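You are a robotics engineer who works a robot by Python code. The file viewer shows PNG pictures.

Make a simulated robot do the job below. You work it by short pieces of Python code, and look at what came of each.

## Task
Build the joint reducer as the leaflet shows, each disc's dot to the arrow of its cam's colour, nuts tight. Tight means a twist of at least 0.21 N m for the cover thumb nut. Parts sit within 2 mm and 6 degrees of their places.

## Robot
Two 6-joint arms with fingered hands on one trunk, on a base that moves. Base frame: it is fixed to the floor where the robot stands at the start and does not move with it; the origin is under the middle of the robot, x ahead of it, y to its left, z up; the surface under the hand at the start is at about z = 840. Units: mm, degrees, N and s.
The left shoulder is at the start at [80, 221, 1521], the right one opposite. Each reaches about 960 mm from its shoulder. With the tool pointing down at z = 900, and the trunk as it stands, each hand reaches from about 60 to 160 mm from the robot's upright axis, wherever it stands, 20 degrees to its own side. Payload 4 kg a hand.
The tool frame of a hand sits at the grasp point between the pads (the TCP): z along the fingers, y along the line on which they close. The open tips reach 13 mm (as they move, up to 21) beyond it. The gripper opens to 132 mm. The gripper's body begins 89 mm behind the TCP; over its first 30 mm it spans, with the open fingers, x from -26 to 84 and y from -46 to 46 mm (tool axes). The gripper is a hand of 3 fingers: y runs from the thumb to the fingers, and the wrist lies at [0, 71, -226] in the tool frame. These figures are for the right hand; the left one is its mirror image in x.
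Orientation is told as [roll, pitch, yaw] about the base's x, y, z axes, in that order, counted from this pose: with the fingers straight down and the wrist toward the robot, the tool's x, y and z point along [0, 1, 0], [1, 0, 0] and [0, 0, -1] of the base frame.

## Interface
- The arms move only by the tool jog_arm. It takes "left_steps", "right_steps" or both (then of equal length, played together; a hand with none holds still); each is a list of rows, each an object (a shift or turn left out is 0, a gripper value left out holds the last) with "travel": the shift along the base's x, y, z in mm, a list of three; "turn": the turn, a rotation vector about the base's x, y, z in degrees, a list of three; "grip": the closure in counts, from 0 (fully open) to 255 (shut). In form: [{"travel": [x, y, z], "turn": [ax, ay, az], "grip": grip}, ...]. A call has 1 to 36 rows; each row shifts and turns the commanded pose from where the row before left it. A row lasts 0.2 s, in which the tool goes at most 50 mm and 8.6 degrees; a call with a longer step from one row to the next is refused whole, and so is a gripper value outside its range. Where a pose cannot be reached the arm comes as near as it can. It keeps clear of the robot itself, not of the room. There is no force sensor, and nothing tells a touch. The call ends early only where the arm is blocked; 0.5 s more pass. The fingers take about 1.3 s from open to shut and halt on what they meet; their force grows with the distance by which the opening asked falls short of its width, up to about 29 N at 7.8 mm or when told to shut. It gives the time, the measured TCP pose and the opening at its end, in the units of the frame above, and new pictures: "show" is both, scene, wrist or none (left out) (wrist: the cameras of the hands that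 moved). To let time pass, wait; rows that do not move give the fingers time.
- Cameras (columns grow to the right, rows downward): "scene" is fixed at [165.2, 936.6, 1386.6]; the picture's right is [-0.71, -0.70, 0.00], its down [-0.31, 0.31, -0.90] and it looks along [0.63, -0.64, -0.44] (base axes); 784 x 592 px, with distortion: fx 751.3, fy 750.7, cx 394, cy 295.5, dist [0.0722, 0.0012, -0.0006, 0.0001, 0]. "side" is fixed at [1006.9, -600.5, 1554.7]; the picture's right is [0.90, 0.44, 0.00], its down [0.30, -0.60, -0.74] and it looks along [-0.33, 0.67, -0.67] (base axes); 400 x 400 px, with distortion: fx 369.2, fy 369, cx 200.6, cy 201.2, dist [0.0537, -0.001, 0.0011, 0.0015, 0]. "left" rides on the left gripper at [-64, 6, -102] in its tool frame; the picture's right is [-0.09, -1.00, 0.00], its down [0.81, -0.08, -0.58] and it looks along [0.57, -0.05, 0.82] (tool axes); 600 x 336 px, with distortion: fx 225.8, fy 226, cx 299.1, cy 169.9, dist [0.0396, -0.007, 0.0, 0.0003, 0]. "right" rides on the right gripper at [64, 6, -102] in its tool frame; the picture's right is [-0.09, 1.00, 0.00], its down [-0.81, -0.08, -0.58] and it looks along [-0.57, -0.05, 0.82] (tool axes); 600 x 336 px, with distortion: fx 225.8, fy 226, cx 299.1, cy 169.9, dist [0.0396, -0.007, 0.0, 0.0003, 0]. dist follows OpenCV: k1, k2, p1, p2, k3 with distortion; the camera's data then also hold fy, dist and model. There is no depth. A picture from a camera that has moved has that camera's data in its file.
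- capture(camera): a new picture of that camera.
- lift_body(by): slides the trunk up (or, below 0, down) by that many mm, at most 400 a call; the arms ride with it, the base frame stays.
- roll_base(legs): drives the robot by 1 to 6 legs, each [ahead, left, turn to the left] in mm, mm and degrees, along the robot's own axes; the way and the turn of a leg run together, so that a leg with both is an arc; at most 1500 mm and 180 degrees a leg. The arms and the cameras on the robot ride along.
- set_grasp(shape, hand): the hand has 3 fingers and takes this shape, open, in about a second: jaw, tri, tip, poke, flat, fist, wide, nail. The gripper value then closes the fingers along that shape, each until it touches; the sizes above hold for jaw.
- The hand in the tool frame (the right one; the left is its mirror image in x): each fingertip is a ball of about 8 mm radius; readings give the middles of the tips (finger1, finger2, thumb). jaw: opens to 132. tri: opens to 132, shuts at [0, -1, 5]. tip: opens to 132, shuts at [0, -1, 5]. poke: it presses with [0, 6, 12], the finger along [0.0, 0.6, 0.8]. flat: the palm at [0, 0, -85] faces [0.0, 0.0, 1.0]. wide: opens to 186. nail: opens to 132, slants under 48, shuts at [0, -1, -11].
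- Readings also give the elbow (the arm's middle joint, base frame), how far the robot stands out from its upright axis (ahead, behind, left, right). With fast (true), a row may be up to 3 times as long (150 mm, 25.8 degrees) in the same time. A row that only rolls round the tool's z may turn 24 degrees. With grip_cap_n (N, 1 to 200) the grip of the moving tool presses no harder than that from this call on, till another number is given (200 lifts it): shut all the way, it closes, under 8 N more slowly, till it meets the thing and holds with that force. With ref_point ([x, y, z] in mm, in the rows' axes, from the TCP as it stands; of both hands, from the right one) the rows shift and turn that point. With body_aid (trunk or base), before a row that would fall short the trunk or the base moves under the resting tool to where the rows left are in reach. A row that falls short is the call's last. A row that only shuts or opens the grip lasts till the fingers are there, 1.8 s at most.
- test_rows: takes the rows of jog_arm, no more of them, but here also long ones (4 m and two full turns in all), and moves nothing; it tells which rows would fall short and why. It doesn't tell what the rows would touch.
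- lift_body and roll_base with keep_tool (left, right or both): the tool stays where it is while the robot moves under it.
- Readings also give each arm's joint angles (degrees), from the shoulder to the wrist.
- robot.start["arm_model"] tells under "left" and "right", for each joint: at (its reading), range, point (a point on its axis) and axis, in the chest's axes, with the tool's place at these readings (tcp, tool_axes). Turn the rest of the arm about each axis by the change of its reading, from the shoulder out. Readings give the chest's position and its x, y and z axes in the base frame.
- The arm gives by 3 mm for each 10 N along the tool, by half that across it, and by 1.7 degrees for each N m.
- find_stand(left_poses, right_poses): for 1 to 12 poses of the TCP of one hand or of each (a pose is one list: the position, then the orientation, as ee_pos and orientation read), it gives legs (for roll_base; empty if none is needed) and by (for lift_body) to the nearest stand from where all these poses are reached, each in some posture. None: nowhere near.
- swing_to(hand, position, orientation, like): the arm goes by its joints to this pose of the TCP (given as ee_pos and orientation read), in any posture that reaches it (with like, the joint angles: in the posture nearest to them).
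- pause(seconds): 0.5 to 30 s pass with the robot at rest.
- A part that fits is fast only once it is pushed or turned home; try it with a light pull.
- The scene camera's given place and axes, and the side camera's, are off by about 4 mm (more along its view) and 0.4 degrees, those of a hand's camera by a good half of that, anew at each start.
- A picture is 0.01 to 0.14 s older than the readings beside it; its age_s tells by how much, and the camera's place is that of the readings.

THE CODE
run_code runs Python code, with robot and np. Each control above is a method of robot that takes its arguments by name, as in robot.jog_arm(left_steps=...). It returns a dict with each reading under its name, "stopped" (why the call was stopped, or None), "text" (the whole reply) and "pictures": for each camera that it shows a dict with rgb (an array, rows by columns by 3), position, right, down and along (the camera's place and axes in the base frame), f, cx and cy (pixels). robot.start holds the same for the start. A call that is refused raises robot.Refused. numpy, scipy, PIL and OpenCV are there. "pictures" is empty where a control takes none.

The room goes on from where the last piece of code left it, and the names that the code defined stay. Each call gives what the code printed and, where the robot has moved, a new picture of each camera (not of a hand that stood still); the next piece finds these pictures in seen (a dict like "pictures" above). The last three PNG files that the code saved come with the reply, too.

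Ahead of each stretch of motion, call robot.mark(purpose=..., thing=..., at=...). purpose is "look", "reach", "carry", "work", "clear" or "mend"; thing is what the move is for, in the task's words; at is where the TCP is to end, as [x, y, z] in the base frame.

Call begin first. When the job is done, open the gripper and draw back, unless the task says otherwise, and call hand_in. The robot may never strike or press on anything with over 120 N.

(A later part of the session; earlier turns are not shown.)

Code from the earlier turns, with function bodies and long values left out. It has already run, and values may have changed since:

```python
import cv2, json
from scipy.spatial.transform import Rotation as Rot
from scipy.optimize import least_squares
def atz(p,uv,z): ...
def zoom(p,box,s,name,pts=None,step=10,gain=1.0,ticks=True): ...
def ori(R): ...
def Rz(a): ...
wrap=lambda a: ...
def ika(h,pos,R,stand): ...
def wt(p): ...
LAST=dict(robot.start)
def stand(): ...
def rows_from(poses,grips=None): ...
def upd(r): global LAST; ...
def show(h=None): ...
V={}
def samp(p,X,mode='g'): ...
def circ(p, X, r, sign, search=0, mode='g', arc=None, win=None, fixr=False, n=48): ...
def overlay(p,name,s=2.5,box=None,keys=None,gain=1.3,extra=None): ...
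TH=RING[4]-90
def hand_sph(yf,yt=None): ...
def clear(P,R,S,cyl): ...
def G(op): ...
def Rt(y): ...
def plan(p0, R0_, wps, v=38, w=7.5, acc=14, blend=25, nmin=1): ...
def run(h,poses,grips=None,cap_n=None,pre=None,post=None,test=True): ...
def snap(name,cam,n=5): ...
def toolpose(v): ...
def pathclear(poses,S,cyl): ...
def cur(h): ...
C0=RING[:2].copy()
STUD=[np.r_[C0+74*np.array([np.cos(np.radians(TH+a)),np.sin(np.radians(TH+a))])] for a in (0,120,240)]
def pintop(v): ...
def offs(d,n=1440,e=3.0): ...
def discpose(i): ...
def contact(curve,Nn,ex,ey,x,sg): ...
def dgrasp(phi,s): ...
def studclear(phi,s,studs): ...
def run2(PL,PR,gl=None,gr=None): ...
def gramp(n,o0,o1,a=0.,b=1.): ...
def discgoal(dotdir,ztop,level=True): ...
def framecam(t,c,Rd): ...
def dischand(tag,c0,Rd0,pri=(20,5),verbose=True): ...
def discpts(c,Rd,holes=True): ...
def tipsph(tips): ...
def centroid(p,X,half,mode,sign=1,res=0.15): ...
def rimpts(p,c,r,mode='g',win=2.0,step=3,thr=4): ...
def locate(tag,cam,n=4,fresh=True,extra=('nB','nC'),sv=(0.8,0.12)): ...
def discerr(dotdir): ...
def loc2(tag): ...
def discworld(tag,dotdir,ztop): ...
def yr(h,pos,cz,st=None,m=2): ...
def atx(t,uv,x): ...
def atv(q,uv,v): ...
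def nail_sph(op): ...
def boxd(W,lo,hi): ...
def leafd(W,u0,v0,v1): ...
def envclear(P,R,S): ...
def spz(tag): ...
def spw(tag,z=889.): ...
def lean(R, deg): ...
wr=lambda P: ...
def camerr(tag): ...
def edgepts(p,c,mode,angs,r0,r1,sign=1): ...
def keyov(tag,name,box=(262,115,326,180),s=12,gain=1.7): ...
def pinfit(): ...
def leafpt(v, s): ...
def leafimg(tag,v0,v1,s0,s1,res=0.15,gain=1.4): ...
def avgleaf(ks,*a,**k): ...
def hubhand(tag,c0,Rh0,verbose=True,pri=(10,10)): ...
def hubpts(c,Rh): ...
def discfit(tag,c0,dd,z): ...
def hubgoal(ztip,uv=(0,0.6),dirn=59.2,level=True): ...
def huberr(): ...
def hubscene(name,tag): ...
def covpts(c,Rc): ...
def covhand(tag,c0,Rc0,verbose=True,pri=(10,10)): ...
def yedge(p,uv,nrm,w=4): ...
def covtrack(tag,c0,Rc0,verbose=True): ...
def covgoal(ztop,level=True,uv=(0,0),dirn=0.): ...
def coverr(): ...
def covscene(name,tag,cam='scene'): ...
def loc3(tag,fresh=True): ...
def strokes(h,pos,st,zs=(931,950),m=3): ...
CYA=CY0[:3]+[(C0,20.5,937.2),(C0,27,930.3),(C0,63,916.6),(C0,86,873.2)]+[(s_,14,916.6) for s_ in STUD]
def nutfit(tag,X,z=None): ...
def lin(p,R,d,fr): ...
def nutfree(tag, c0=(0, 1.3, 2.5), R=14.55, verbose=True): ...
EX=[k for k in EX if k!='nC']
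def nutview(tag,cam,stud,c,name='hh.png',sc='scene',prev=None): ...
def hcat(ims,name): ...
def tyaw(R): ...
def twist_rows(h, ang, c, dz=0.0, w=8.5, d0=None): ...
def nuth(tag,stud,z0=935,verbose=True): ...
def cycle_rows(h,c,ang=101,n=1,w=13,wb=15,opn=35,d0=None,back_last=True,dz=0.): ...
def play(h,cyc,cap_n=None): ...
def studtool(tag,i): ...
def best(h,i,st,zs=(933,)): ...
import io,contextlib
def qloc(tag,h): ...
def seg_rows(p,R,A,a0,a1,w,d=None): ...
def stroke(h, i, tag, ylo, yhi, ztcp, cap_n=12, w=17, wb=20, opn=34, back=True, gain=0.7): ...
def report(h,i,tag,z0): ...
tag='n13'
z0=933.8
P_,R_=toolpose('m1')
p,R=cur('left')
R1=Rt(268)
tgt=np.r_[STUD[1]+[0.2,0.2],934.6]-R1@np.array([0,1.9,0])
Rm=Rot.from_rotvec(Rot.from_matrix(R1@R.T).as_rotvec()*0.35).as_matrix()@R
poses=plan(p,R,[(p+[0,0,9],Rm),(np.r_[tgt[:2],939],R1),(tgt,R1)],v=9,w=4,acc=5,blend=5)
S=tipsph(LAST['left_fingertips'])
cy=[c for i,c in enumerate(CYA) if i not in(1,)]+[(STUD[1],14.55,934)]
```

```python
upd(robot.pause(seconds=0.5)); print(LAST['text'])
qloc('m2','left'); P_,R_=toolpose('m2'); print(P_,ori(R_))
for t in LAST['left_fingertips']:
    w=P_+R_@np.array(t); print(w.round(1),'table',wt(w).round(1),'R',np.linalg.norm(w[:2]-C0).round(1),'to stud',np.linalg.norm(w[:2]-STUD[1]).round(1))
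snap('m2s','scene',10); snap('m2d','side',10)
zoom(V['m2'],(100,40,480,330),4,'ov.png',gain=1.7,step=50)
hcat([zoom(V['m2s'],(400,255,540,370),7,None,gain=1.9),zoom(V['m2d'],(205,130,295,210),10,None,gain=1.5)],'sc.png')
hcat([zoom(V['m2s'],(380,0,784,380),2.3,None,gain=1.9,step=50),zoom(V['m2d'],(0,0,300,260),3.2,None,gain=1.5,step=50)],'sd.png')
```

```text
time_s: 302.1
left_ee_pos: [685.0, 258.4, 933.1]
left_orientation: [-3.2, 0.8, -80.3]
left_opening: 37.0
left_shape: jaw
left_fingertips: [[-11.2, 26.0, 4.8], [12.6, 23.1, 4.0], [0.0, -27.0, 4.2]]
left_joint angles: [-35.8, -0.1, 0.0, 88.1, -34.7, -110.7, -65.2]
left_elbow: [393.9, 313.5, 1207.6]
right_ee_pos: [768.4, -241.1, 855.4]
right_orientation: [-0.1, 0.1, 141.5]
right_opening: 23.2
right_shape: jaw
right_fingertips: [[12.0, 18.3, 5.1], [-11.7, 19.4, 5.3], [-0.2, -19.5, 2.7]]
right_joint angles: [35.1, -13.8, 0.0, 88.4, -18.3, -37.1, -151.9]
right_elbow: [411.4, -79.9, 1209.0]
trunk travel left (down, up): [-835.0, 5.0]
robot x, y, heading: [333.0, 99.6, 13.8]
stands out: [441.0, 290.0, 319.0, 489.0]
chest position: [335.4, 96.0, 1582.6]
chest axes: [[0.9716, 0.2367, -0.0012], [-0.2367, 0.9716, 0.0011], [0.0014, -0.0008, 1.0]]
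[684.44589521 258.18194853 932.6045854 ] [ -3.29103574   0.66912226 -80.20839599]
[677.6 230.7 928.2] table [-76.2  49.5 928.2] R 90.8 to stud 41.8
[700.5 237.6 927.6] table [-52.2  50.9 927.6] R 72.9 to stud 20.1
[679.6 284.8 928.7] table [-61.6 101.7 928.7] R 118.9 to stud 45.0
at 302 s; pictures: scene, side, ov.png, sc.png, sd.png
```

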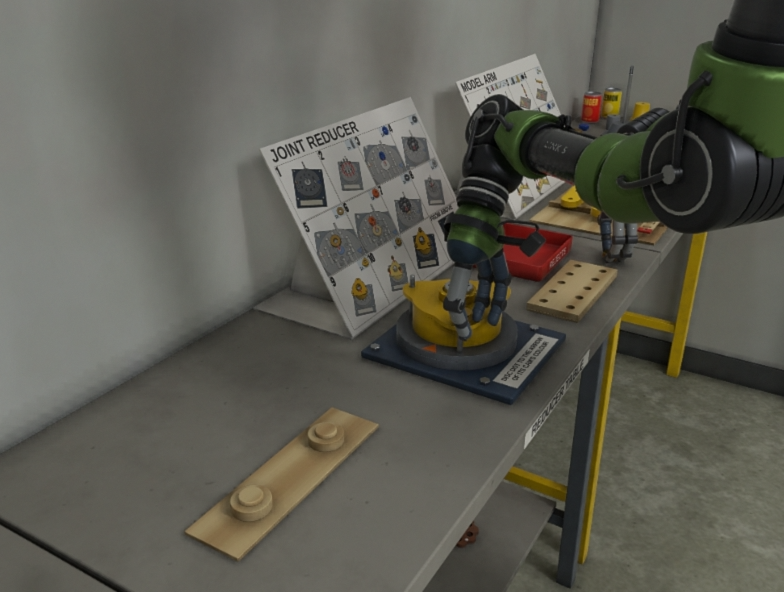

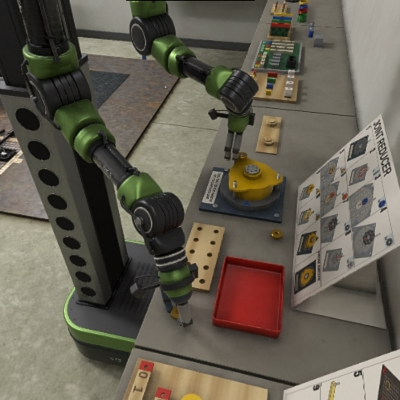

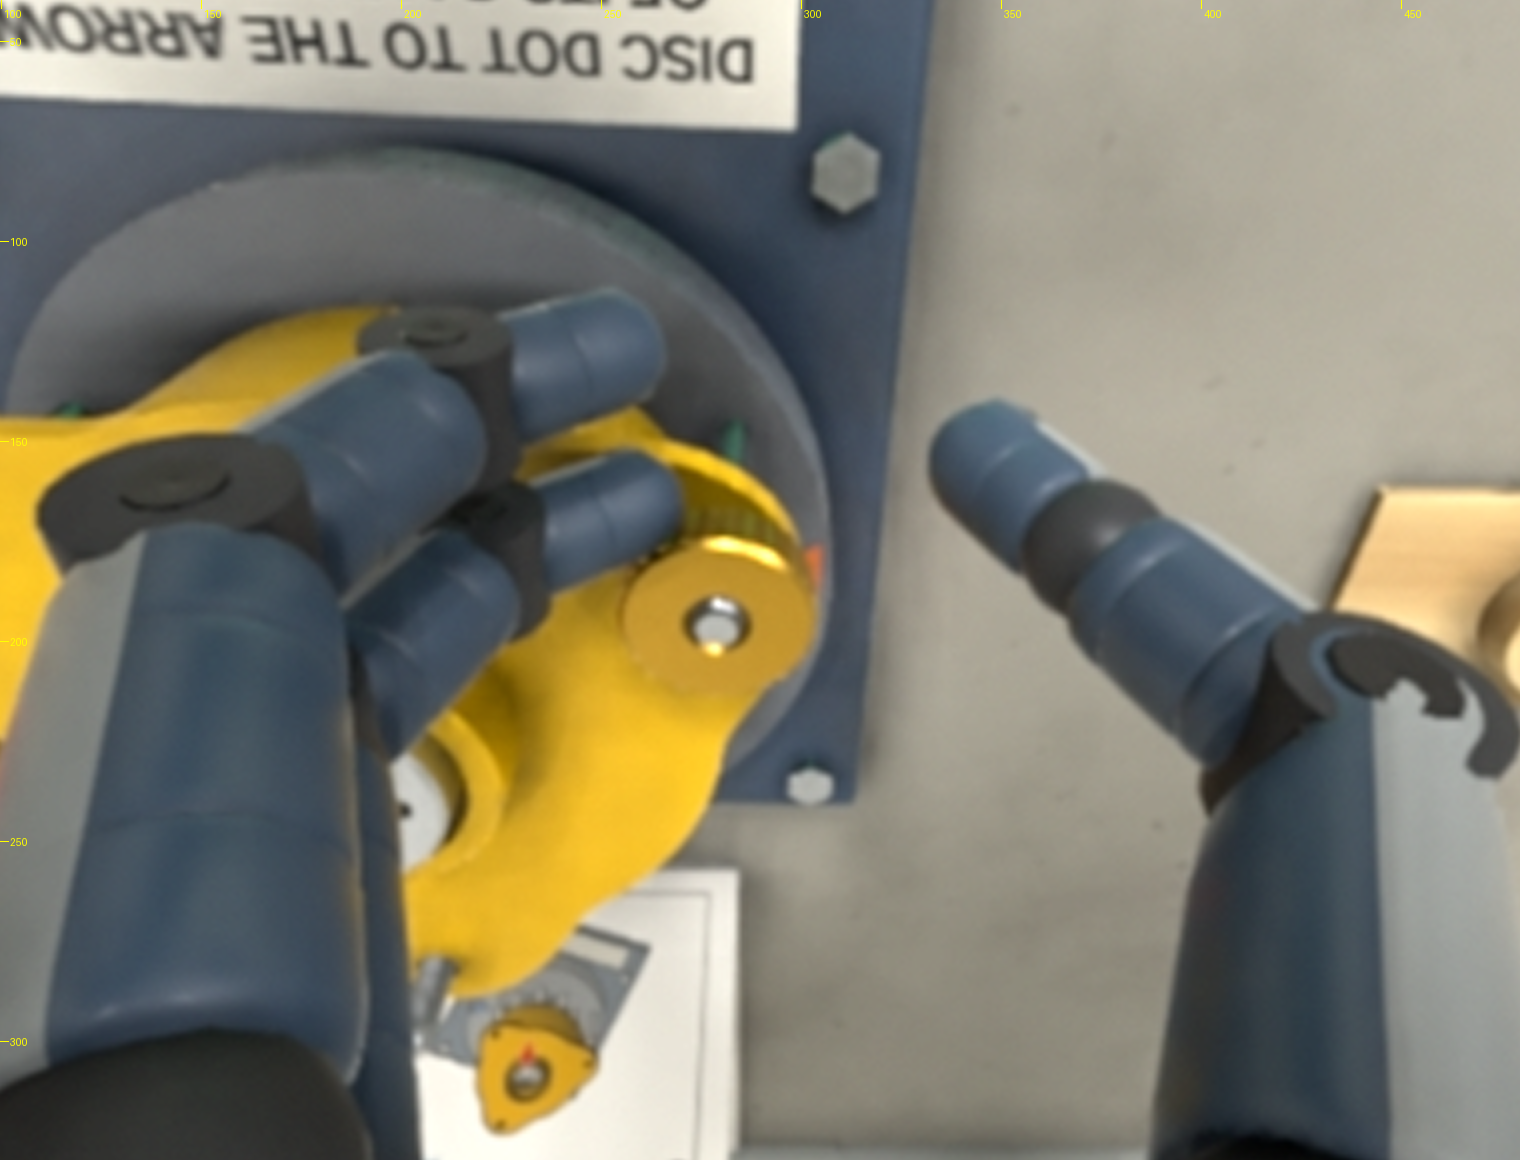

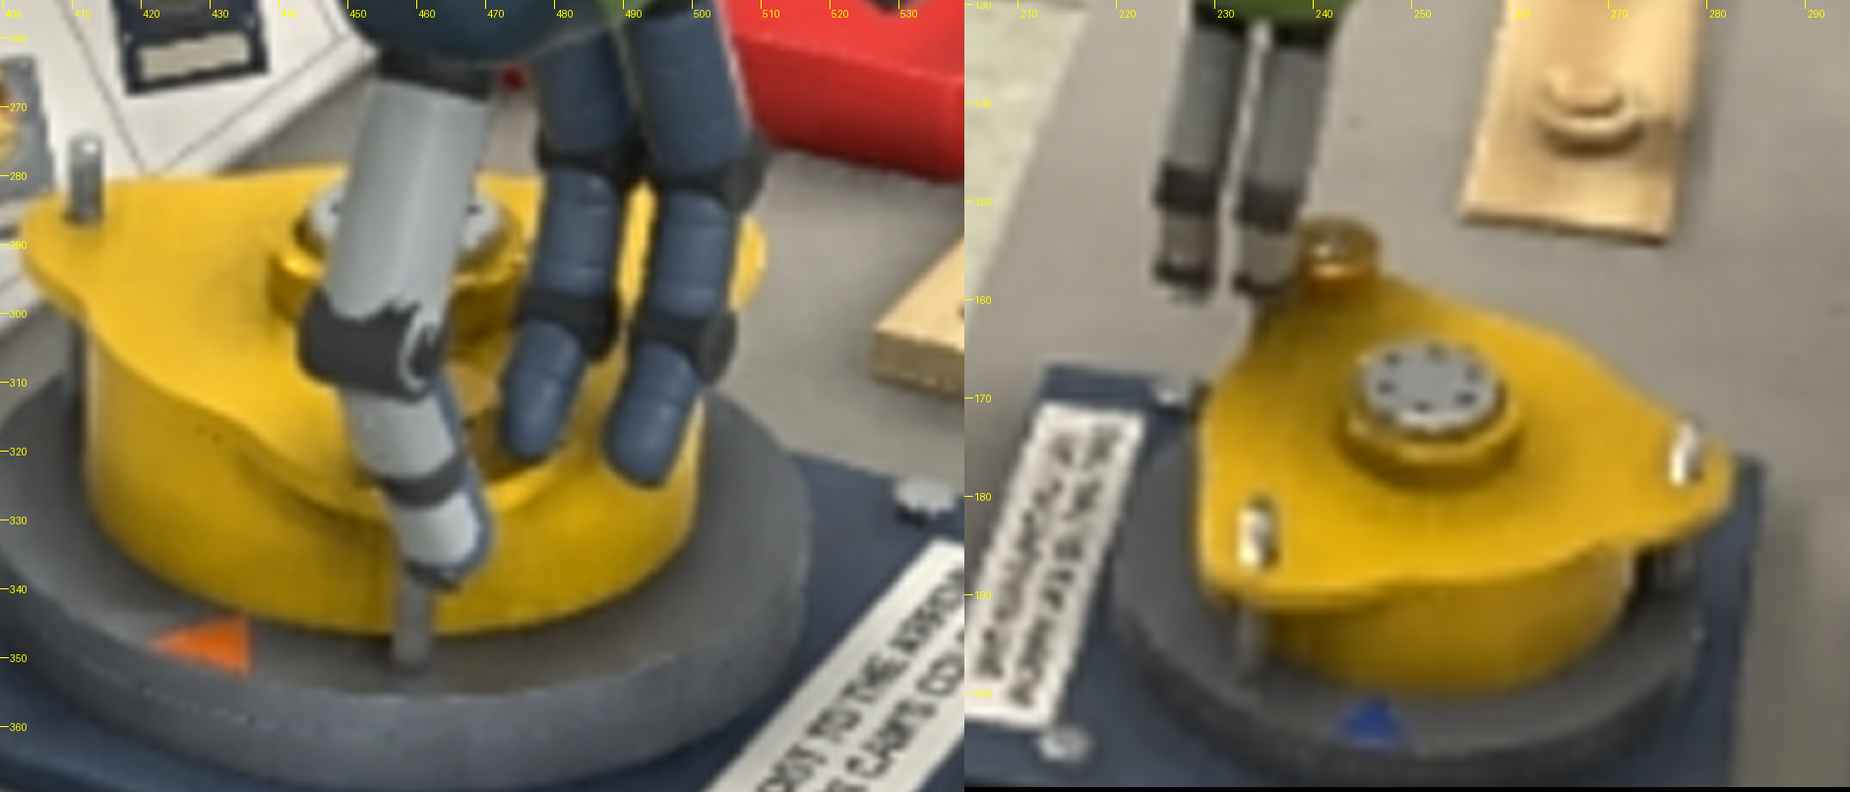

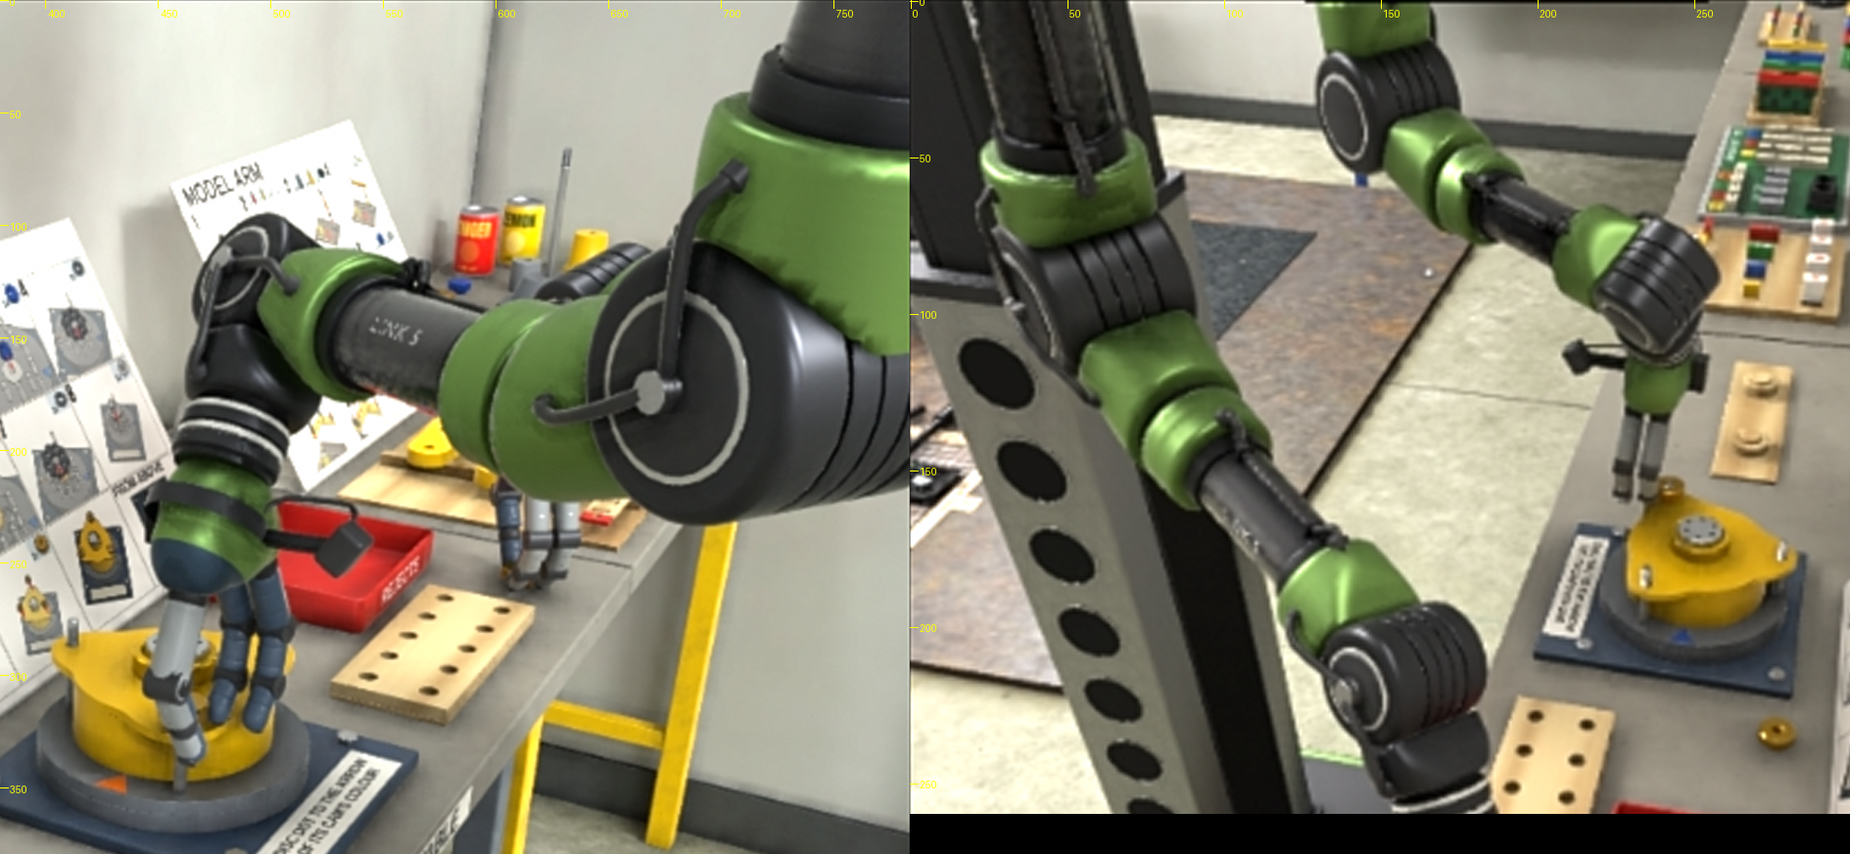

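```python
for k in range(4):
    upd(robot.pause(seconds=0.5)); print(LAST['time_s'],LAST['left_ee_pos'],LAST['left_orientation'],LAST['left_fingertips'],LAST['left_joint angles'],'|',LAST['right_ee_pos'],'|',LAST['robot x, y, heading'],LAST['chest position'],LAST['chest axes'][2])
qloc('m3','left'); P_,R_=toolpose('m3'); print(P_,ori(R_),studtool('m3',1))
snap('m3d','side',10)
def shift(a,b,box):
    x0,y0,x1,y1=box; A=cv2.cvtColor(V[a]['rgb'],cv2.COLOR_RGB2GRAY).astype(np.float32); B=cv2.cvtColor(V[b]['rgb'],cv2.COLOR_RGB2GRAY).astype(np.float32)
    M=np.eye(2,3,dtype=np.float32); cc_,M=cv2.findTransformECC(A[y0:y1,x0:x1],B[y0:y1,x0:x1],M,cv2.MOTION_TRANSLATION,(3,100,1e-5),None,1); return M[:,2].round(2),round(cc_,3)
for t in('m1d','m2d','m3d'):
    print(t,'base',shift('sd40',t,(58,300,125,370)),'mast',shift('sd40',t,(10,130,70,230)),'tray',shift('sd40',t,(210,250,290,340)),'rack',shift('sd40',t,(198,220,228,260)))
```

```text
302.6 [684.8, 258.8, 933.5] [-3.0, 0.8, -80.2] [[-11.2, 26.0, 4.8], [12.1, 23.4, 5.7], [0.0, -27.0, 4.2]] [-35.8, -0.1, 0.0, 88.1, -34.7, -110.7, -65.1] | [769.0, -241.1, 855.9] | [333.1, 99.6, 13.8] [333.6, 97.0, 1581.1] [0.0006, -0.0005, 1.0]
303.1 [684.4, 259.3, 932.3] [-3.0, 0.8, -80.2] [[-11.2, 26.0, 4.8], [12.0, 23.9, 4.6], [0.0, -27.0, 4.2]] [-35.8, -0.1, 0.0, 88.2, -34.7, -110.7, -65.1] | [768.9, -240.9, 856.0] | [333.1, 99.6, 13.8] [333.5, 97.3, 1581.1] [0.0005, -0.0003, 1.0]
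303.6 [684.5, 259.6, 932.7] [-3.1, 0.7, -80.1] [[-11.2, 26.0, 4.8], [11.8, 25.0, 4.4], [0.0, -27.0, 4.2]] [-35.7, -0.2, 0.0, 88.3, -34.8, -110.7, -65.1] | [768.8, -240.9, 856.0] | [333.1, 99.6, 13.8] [333.4, 97.4, 1581.1] [0.0004, -0.0003, 1.0]
304.1 [685.5, 259.5, 933.9] [-3.1, 0.7, -80.1] [[-11.2, 26.0, 4.8], [11.6, 26.1, 4.4], [0.0, -27.0, 4.2]] [-35.7, -0.2, 0.0, 88.3, -34.8, -110.7, -65.1] | [769.0, -240.8, 856.0] | [333.1, 99.6, 13.8] [333.6, 97.5, 1581.0] [0.0005, -0.0002, 1.0]
[684.79539229 259.68148532 933.28194955] [ -3.19695988   0.63012336 -80.04419573] [26.10966718 10.17597116 -3.3914532 ]
m1d base (array([-0.46,  0.13], dtype=float32), 0.981) mast (array([-1.09,  0.18], dtype=float32), 0.98) tray (array([0.02, 0.01], dtype=float32), 0.991) rack (array([-0.01,  0.  ], dtype=float32), 0.97)
m2d base (array([-0.5 , -0.12], dtype=float32), 0.978) mast (array([-0.55,  0.05], dtype=float32), 0.993) tray (array([0.02, 0.01], dtype=float32), 0.992) rack (array([-0.01, -0.  ], dtype=float32), 0.97)
m3d base (array([-0.46, -0.15], dtype=float32), 0.978) mast (array([-0.54,  0.04], dtype=float32), 0.993) tray (array([0.01, 0.02], dtype=float32), 0.993) rack (array([-0.02,  0.  ], dtype=float32), 0.971)
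at 304 s; pictures: scene, side
```

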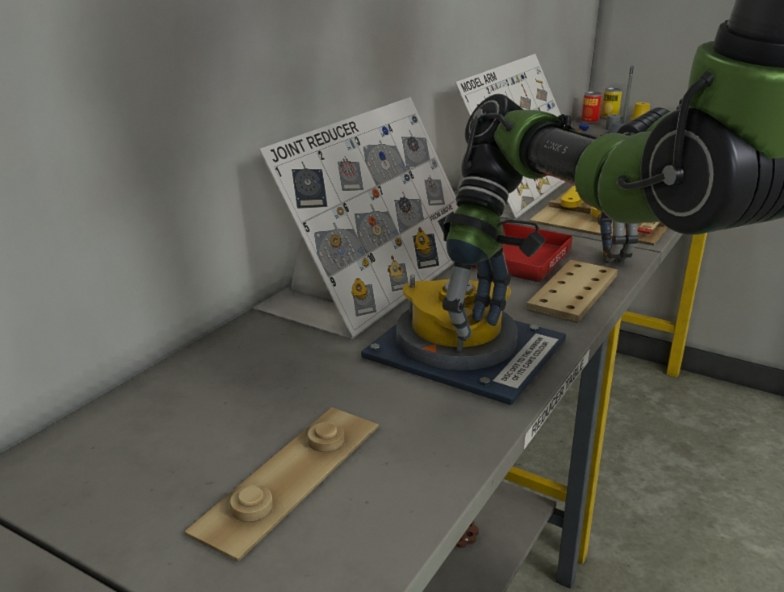

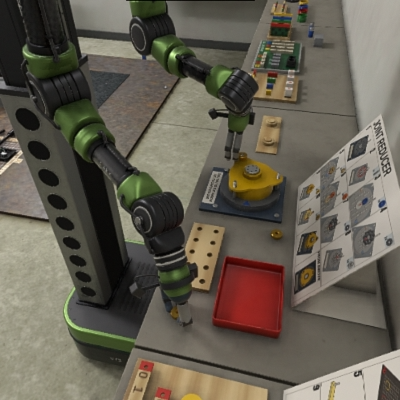

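```python
p,R=cur('left'); R1=Rt(266); tgt=np.r_[STUD[1]+[0.2,0.2],954]-R1@np.array([0,1.9,0])
poses=plan(p,R,[(p+[-3,-3,6],R),(np.r_[p[:2]+[-3,-3],956],Rot.from_rotvec(Rot.from_matrix(R1@R.T).as_rotvec()*0.5).as_matrix()@R),(tgt,R1)],v=10,w=4,acc=5,blend=6)
S=tipsph(LAST['left_fingertips']); cy=[c for i,c in enumerate(CYA) if i not in(1,)]+[(STUD[1],14.55,935)]
print(len(poses),pathclear(poses,S,cy).round(1))
robot.mark(purpose='mend',thing='thumb nut',at=[float(x) for x in tgt])
run('left',poses,pre=[{'grip':int(G(42))}]); show()
report('left',1,'m4',933.0)
snap('r8','right',6)
hcat([zoom(V['m4'],(215,85,375,205),6,None,gain=1.5),zoom(V['r8'],(240,85,370,205),6,None,gain=1.5)],'hh.png')
```

```text
8 [ 0.2  0.6  1.1  1.6  2.1  2.7  3.4  4.4  5.3  6.5  8.2  9.9  9.7  9.6  9.9 10.1  9.8  9.6  9.6  9.7  9.8 10.  10.4 10.8 11.1 11.3 11.4 11.2]
left at [713.  253.6 951.3] err [ 0.83 -2.36 -2.7 ] rot [ 0.36  0.26 -0.5 ] open 43.5 chest 1581.7 t 306.5
left [713.0, 253.6, 951.3] [-0.2, 0.4, -81.1] open 43.5 [[-11.9, 29.2, 5.0], [12.4, 28.8, 4.9], [0.1, -29.9, 4.2]] [-35.6, 1.9, 0.0, 89.1, -36.3, -110.3, -66.2]
right [769.3, -241.0, 855.8] [-0.1, 0.2, 141.4] open 23.2 [[12.0, 18.3, 5.1], [-11.5, 18.0, 5.3], [-0.2, -19.5, 2.7]] [35.2, -13.9, 0.0, 88.5, -18.3, -37.1, -152.0]
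t 306.5 stop None base [333.1, 99.6, 13.8] chest [335.8, 96.5, 1581.7]
m4 t 306.5 tcp z 951.48 yaw 265.6 stud in tool [-0.1   0.64 16.38] nut z [931.88, 932.74, 932.88] r [14.45, 14.48, 4.68] open 43.5
at 306 s; pictures: scene, left, side, hh.png
```

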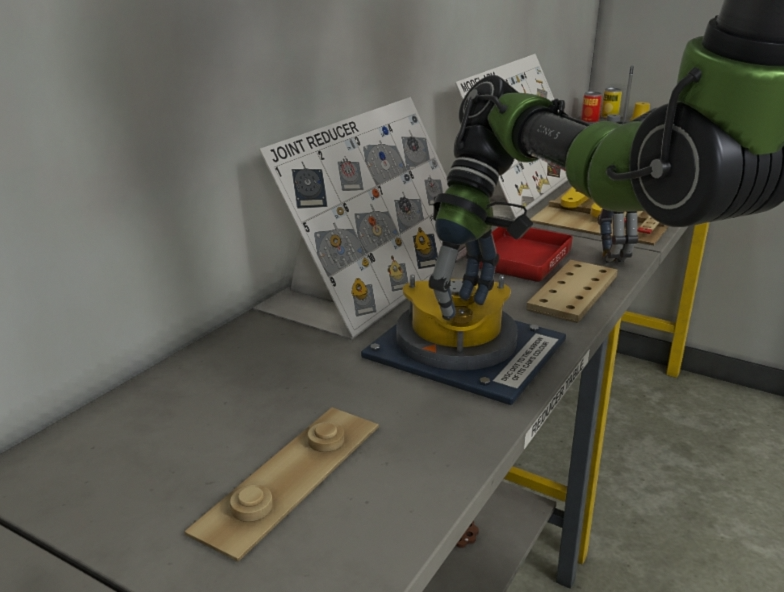

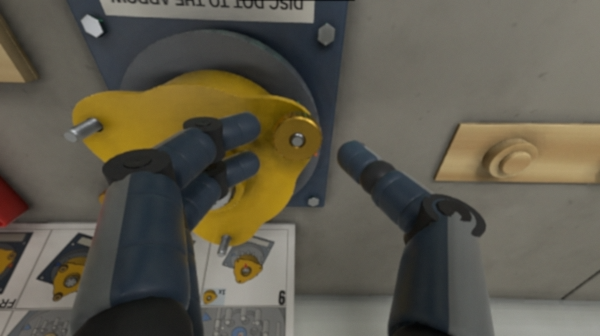

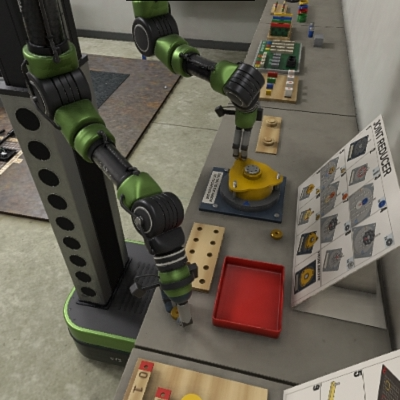

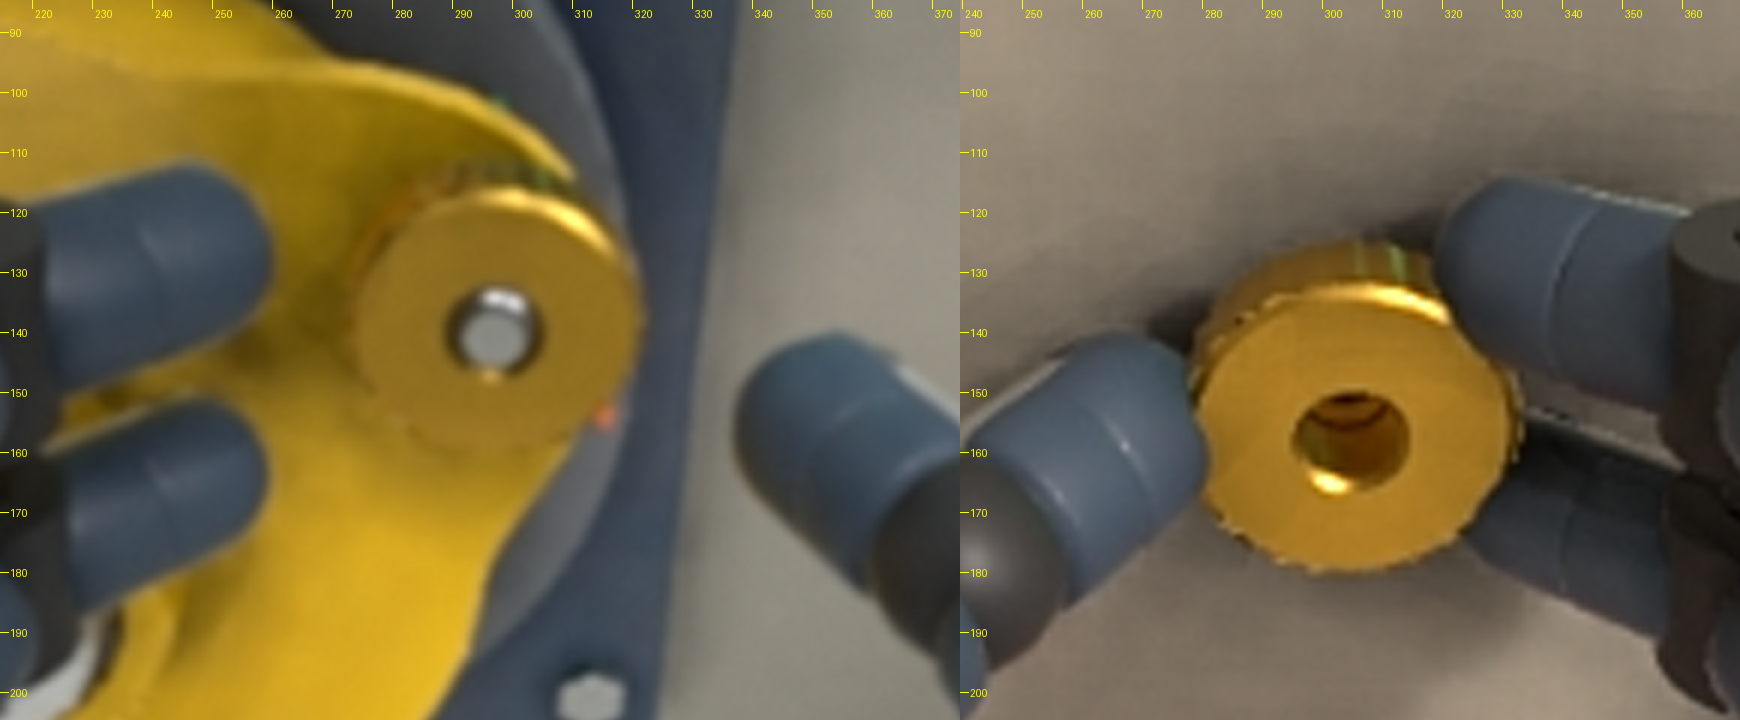

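```python
P_,R_=toolpose('m4'); R1=Rt(268); Sc=nuth('m4',1,z0=932.8,verbose=False)[1]
tgt=np.r_[Sc[:2],934.6]-R1@np.array([0,1.9,0]); print(tgt-P_)
robot.mark(purpose='reach',thing='thumb nut',at=[float(x) for x in tgt])
poses=plan(P_,R_,[(tgt,R1)],v=7,w=4,acc=4); run('left',poses)
report('left',1,'m5',932.8)
cy=[c for i,c in enumerate(CYA) if i not in(1,5,7,8,9)]
for y in(165,200,240,268): print(y,round(clear(np.r_[STUD[1],934]-Rt(y)@[0,1.9,0],Rt(y),hand_sph(29.5),cy),1))
```

```text
[ -0.47435646   1.27181128 -16.87995566]
left at [712.8 256.4 934.6] err [0.76 0.36 0.  ] rot [ 0.37 -0.33  0.1 ] open 43.5 chest 1581.7 t 307.7
m5 t 307.7 tcp z 934.48 yaw 268.1 stud in tool [-0.12  1.99 -0.62] nut z [932.17, 932.67, 932.95] r [14.42, 14.46, 4.68] open 43.5
165 19.2
200 38.1
240 17.3
268 7.0
at 308 s; pictures: scene, left, side
```

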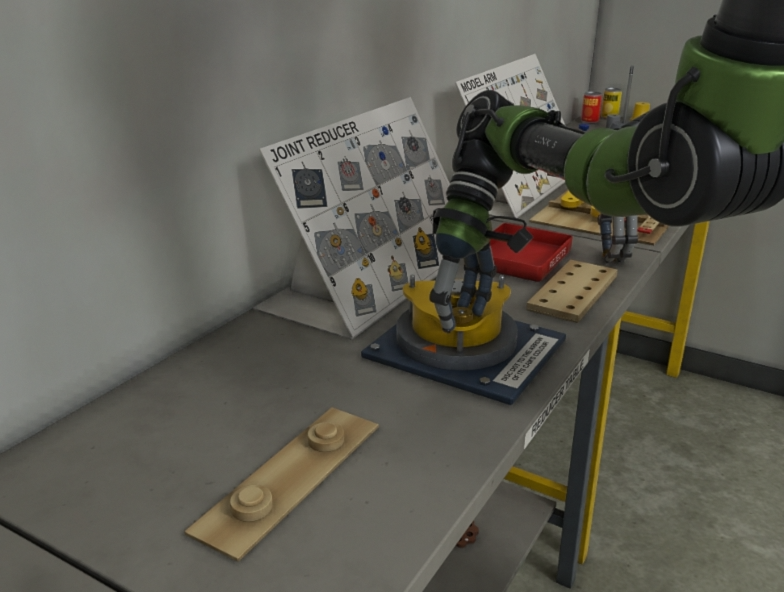

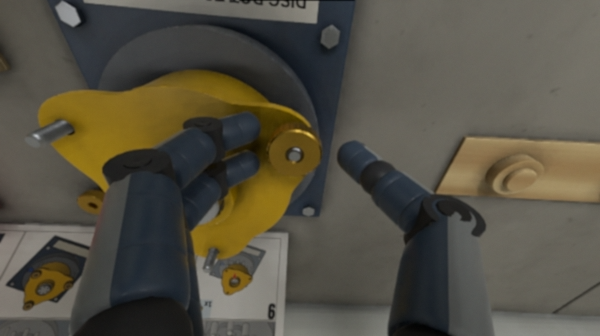

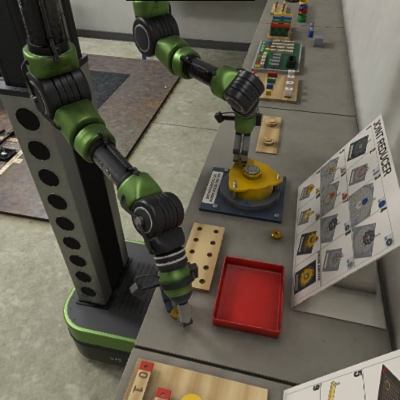

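```python
def seg_rows(p,R,A,a0,a1,w,d=None,hump=0.):
    m=int(np.ceil(abs(a1-a0)/w))+2; sp=np.ones(m); sp[[0,-1]]=0.33; sp[[1,-2]]=0.7; s=np.r_[0,np.cumsum(sp)]/sp.sum(); d=np.zeros(3) if d is None else np.asarray(d,float)
    hz=np.ones(m+1); hz[[0,-1]]=0; hz[1]=0.6; hz[-2]=0.35; hz[-3]=0.75
    return rows_from([(A+Rz(a0+(a1-a0)*t)@(p-A)+d*t+[0,0,hump*q],Rz(a0+(a1-a0)*t)@R) for t,q in zip(s,hz)])
def stroke(h,i,tag,ylo,yhi,ztcp,cap_n=12,w=10.5,wb=10.5,opn=40,back=True,gain=0.6,hump=4.):
    P_,R_=toolpose(tag); cc=studtool(tag,i); p,R=cur(h); y0=tyaw(R); y0+=360*round((yhi-y0)/360)
    assert np.hypot(cc[0],cc[1]-1.9)<3 and abs(P_[2]-ztcp)<2.5,(cc,P_)
    A=p+R@np.array([cc[0],cc[1],0])
    rows=[{'grip':int(G(8))}]+seg_rows(p,R,A,0,ylo-y0,w)
    if back:
        d=Rz(yhi-y0)@R@np.array([cc[0],cc[1]-1.9,0]); d[2]=ztcp-P_[2]; d=np.where(np.abs(d)>0.4,d*gain,0)
        rows+=[{'grip':int(G(opn))}]+seg_rows(p,R,A,ylo-y0,yhi-y0,wb,d,hump)
    t=robot.test_rows(**{h+'_steps':rows})['text']
    if not t.startswith('every row'): print(t); raise RuntimeError('reach')
    upd(robot.jog_arm(**{h+'_steps':rows},grip_cap_n=cap_n))
    if LAST['stopped']: print(LAST['text']); raise RuntimeError('stopped')
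print(ika('left',np.r_[STUD[1],934],Rt(164),stand())[0].round(1))
robot.mark(purpose='work',thing='thumb nut',at=[712.2,255.8,934.0])
stroke('left',1,'m5',164,266,934.0); report('left',1,'L3',932.5); show()
hcat([zoom(V[t],(255,112,335,190),8,None,gain=1.5) for t in('m5','L3')],'hh.png')
```

```text
[ -28.9  -13.1  101.3  -10.5  -49.4 -163.5]
L3 t 314.8 tcp z 934.27 yaw 266.3 stud in tool [-0.92  2.26 -0.84] nut z [931.8, 932.07, 932.99] r [14.4, 14.37, 4.81] open 39.5
left [712.8, 255.9, 932.7] [0.4, 0.2, -80.3] open 39.5 [[-12.4, 27.7, 4.6], [12.2, 28.7, 6.4], [-0.7, -28.5, 4.2]] [-35.4, 1.9, 0.0, 86.3, -35.6, -107.8, -63.7]
right [769.5, -241.0, 855.6] [-0.1, 0.2, 141.4] open 23.2 [[12.0, 18.3, 5.1], [-11.5, 18.0, 5.3], [-0.2, -19.5, 2.7]] [35.2, -13.9, 0.0, 88.5, -18.3, -37.1, -152.0]
t 314.8 stop None base [333.1, 99.6, 13.8] chest [336.2, 96.5, 1581.7]
at 315 s; pictures: scene, left, side, hh.png
```

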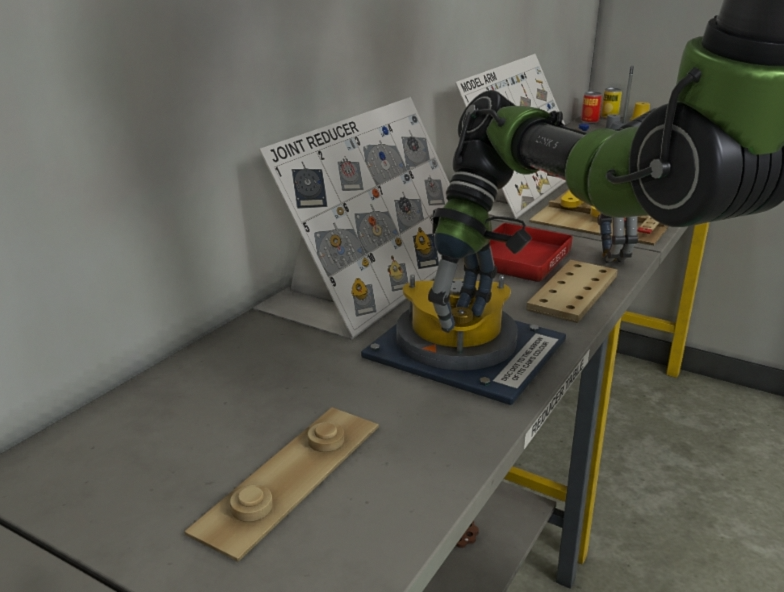

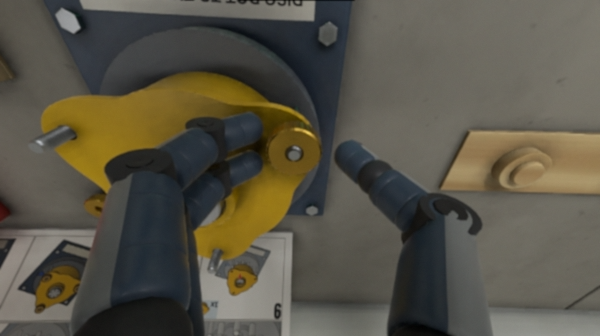

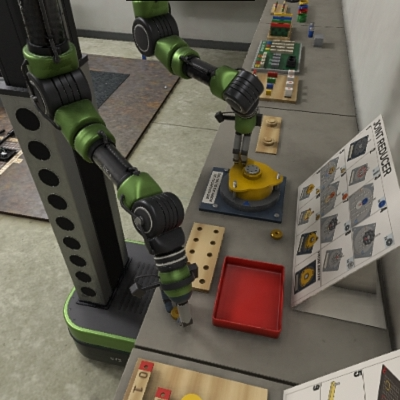

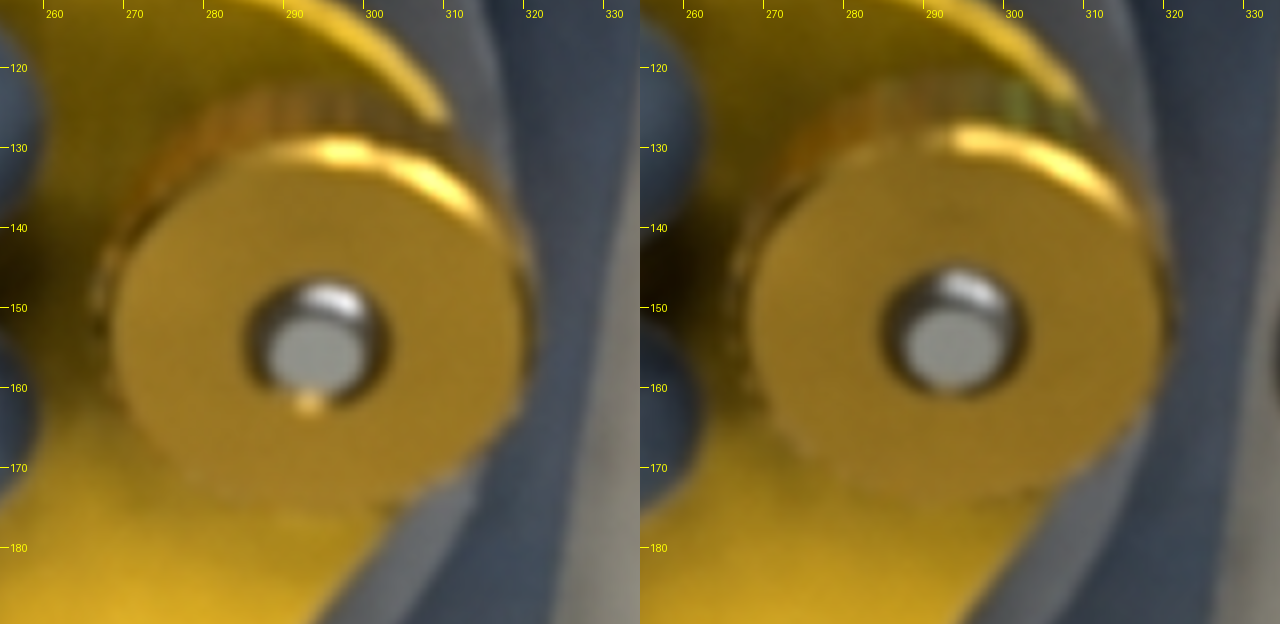

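```python
def rimz(tag,i,R0n=14.2,half=22,plot=None):
    p=V[tag]; s=circ(p,np.r_[STUD[i],935.1],3.1,1,search=2.5,mode='g',win=0.9); Sc=s[0]
    e=p['position'][:2]-Sc[:2]; a0=np.arctan2(e[1],e[0]); zs=np.arange(926,940,0.05); out=[]
    th=a0+np.radians(np.linspace(-half,half,23))
    X=np.stack([Sc[0]+R0n*np.cos(th)[None]+0*zs[:,None],Sc[1]+R0n*np.sin(th)[None]+0*zs[:,None],zs[:,None]+0*th[None]],-1)
    I=samp(p,X,'g').mean(1); k=np.argmax(I); base=0.5*(I[k]+np.median(I)); w=np.clip(I-base,0,None); zc=(w*zs).sum()/w.sum()
    # sides of the hole (left/right + near part), dark ring's outer edge
    th2=a0+np.radians(np.r_[np.linspace(-75,-35,9),np.linspace(35,75,9)]); sc=[]
    for z in zs:
        f=lambda r:samp(p,np.c_[Sc[0]+r*np.cos(th2),Sc[1]+r*np.sin(th2),z+0*th2],'y').mean()
        sc.append(f(5.2)-f(4.4))
    sc=np.array(sc); w2=np.clip(sc-0.7*sc.max(),0,None)
    return round(zc,2),round((w2*zs).sum()/w2.sum(),2),round(I[k]-np.median(I),1)
for t in('n10','n12','n13','L0','L1','m4','m5','L3'): print(t,rimz(t,1))
```

```text
n10 (np.float64(935.59), np.float64(936.17), np.float32(52.8))
n12 (np.float64(935.32), np.float64(935.75), np.float32(46.2))
n13 (np.float64(934.86), np.float64(935.18), np.float32(42.7))
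L0 (np.float64(934.41), np.float64(934.29), np.float32(46.1))
L1 (np.float64(933.78), np.float64(933.7), np.float32(38.7))
m4 (np.float64(933.79), np.float64(933.49), np.float32(41.0))
m5 (np.float64(933.5), np.float64(933.37), np.float32(53.3))
L3 (np.float64(933.29), np.float64(933.14), np.float32(42.4))
at 315 s; pictures: none, as the robot has not moved
```

```python
def report(h,i,tag,z0=None):
    qloc(tag,h); P_,R_=toolpose(tag); cc=studtool(tag,i); rz=rimz(tag,i)
    print(tag,'t',LAST['time_s'],'tcp z',P_[2].round(2),'yaw',round(tyaw(R_),1),'stud in tool',cc.round(2),'nut z',[float(x) for x in rz],'open',LAST[h+'_opening'])
    return rz
robot.mark(purpose='work',thing='thumb nut',at=[712.2,255.8,933.0])
tag='L3'
for k,zt in zip(range(4,9),(933.8,933.5,933.2,933.0,932.9)):
    stroke('left',1,tag,164,266,zt); tag=f'L{k}'; report('left',1,tag)
hcat([zoom(V[t],(255,112,335,190),4.6,None,gain=1.5) for t in('L4','L5','L6','L7','L8')],'hh.png')
```

```text
L4 t 322.0 tcp z 934.27 yaw 265.9 stud in tool [ 0.88  1.98 -0.83] nut z [933.06, 932.92, 48.70000076293945] open 39.3
L5 t 329.1 tcp z 934.2 yaw 266.0 stud in tool [-0.66  1.94 -0.9 ] nut z [932.62, 932.53, 40.79999923706055] open 39.3
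L6 t 336.3 tcp z 933.08 yaw 265.9 stud in tool [ 1.42  2.79 -2.01] nut z [932.48, 932.49, 47.5] open 39.0
L7 t 343.4 tcp z 933.41 yaw 266.1 stud in tool [-0.87  1.76 -1.69] nut z [932.26, 932.15, 44.900001525878906] open 40.2
L8 t 350.5 tcp z 933.48 yaw 265.9 stud in tool [-0.16  1.57 -1.62] nut z [931.55, 931.4, 48.79999923706055] open 39.8
at 350 s; pictures: scene, side, hh.png
```

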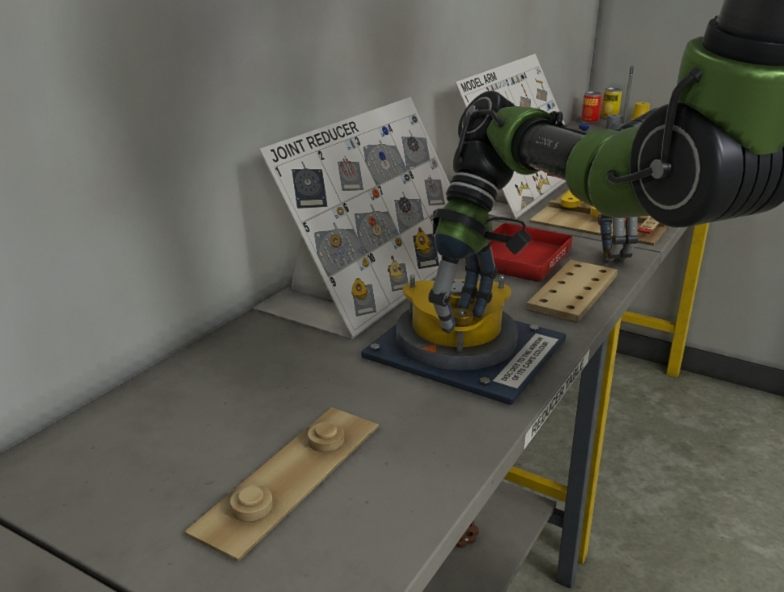

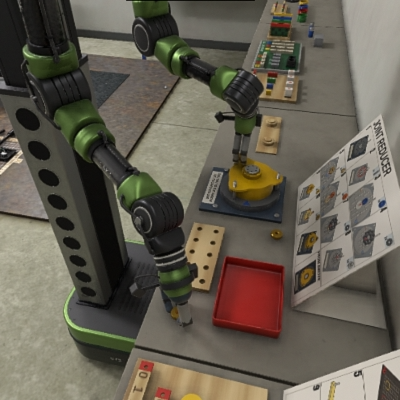

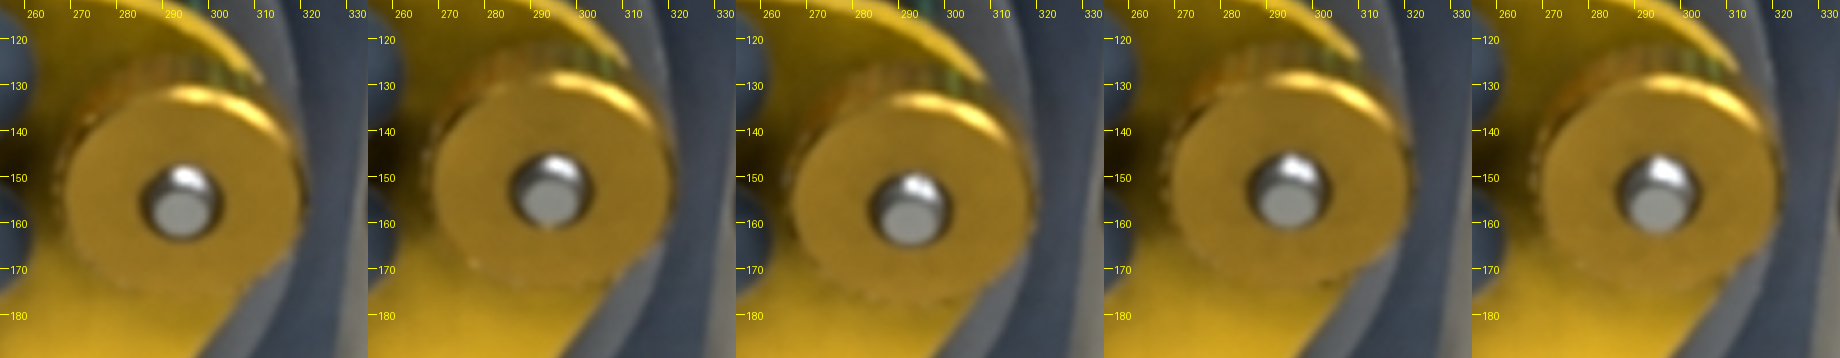

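```python
def yawdiff(a,b,h,boxes=None):
    # rotation of the camera about vertical between two pictures, from tracked background points
    pa,pb=V[a],V[b]; A=cv2.cvtColor(pa['rgb'],cv2.COLOR_RGB2GRAY); B=cv2.cvtColor(pb['rgb'],cv2.COLOR_RGB2GRAY)
    m=np.full(A.shape,255,np.uint8); m[105:,70:500]=0; m[:6]=0
    pts=cv2.goodFeaturesToTrack(A,150,0.02,7,mask=m); q,st_,er=cv2.calcOpticalFlowPyrLK(A,B,pts,None,winSize=(15,15),maxLevel=2)
    g=st_.ravel()==1; U=pts[g,0].astype(float); W=q[g,0].astype(float)
    Xa=atz(pa,U,850.); Xb=atz(pa,W,850.); ok_=np.linalg.norm(Xa[:,:2]-C0,axis=1)<330; Xa=Xa[ok_,:2]; Xb=Xb[ok_,:2]; c=Xa.mean(0)
    f=lambda v:((Xb-c)@Rz(v[0])[:2,:2].T+c+v[1:]-Xa).ravel()
    o=least_squares(f,[0,0,0],loss='cauchy',f_scale=0.2); return round(o.x[0],3),int(ok_.sum()),round(float(np.median(np.abs(o.fun))),2)
def tstroke(h,i,tag,new,ylo,yhi,cap_n=16,w=10.5,opn=40):
    P_,R_=toolpose(tag); cc=studtool(tag,i); p,R=cur(h); y0=tyaw(R); y0+=360*round((yhi-y0)/360)
    assert np.hypot(cc[0],cc[1]-1.9)<3
    A=p+R@np.array([cc[0],cc[1],0]); ctx=dict(p=p,R=R,A=A,y0=y0,cc=cc,z=P_[2],ylo=ylo)
    rows=[{'grip':int(G(8))}]+seg_rows(p,R,A,0,ylo-y0,w)
    upd(robot.jog_arm(**{h+'_steps':rows},grip_cap_n=cap_n)); assert not LAST['stopped'],LAST['text']
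    a=(LAST[h+'_orientation'],LAST[h+'_fingertips'],LAST[h+'_joint angles'],LAST[h+'_opening']); snap(new+'a',h,3)
    upd(robot.jog_arm(**{h+'_steps':[{'grip':int(G(opn))}]})); snap(new+'b',h,3)
    print('held',a); print('open',LAST[h+'_orientation'],LAST[h+'_joint angles'],'cmd yaw',round(wrap(ylo+TH),2),'springback',yawdiff(new+'a',new+'b',h))
    return ctx
def tback(h,ctx,yhi,ztcp,wb=10.5,gain=0.6,hump=4.):
    p,R,A,y0,cc=[ctx[k] for k in('p','R','A','y0','cc')]
    d=Rz(yhi-y0)@R@np.array([cc[0],cc[1]-1.9,0]); d[2]=ztcp-ctx['z']; d=np.where(np.abs(d)>0.4,d*gain,0)
    upd(robot.jog_arm(**{h+'_steps':seg_rows(p,R,A,ctx['ylo']-y0,yhi-y0,wb,d,hump)})); assert not LAST['stopped'],LAST['text']
robot.mark(purpose='work',thing='thumb nut',at=[714.2,254.0,933.0])
ctx=tstroke('left',1,'L8','L9',164,266)
hcat([zoom(V[t],(235,100,355,200),7,None,gain=1.2) for t in('L9a','L9b')],'hh.png'); print(rimz('L9b',1))
```

```text
held ([0.3, 0.3, 178.0], [[-12.1, 18.7, 5.0], [12.1, 17.0, 4.2], [-0.1, -17.6, 3.4]], [-28.1, -13.2, 0.0, 101.2, -10.3, -48.7, -163.4], 22.7)
open [0.3, 0.3, 177.6] [-27.8, -13.2, 0.0, 101.3, -9.8, -48.7, -164.2] cmd yaw 177.4 springback (np.float64(-0.048), 72, 0.26)
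(np.float64(937.0), np.float64(931.42), np.float32(10.6))
at 355 s; pictures: scene, left, side, hh.png
```

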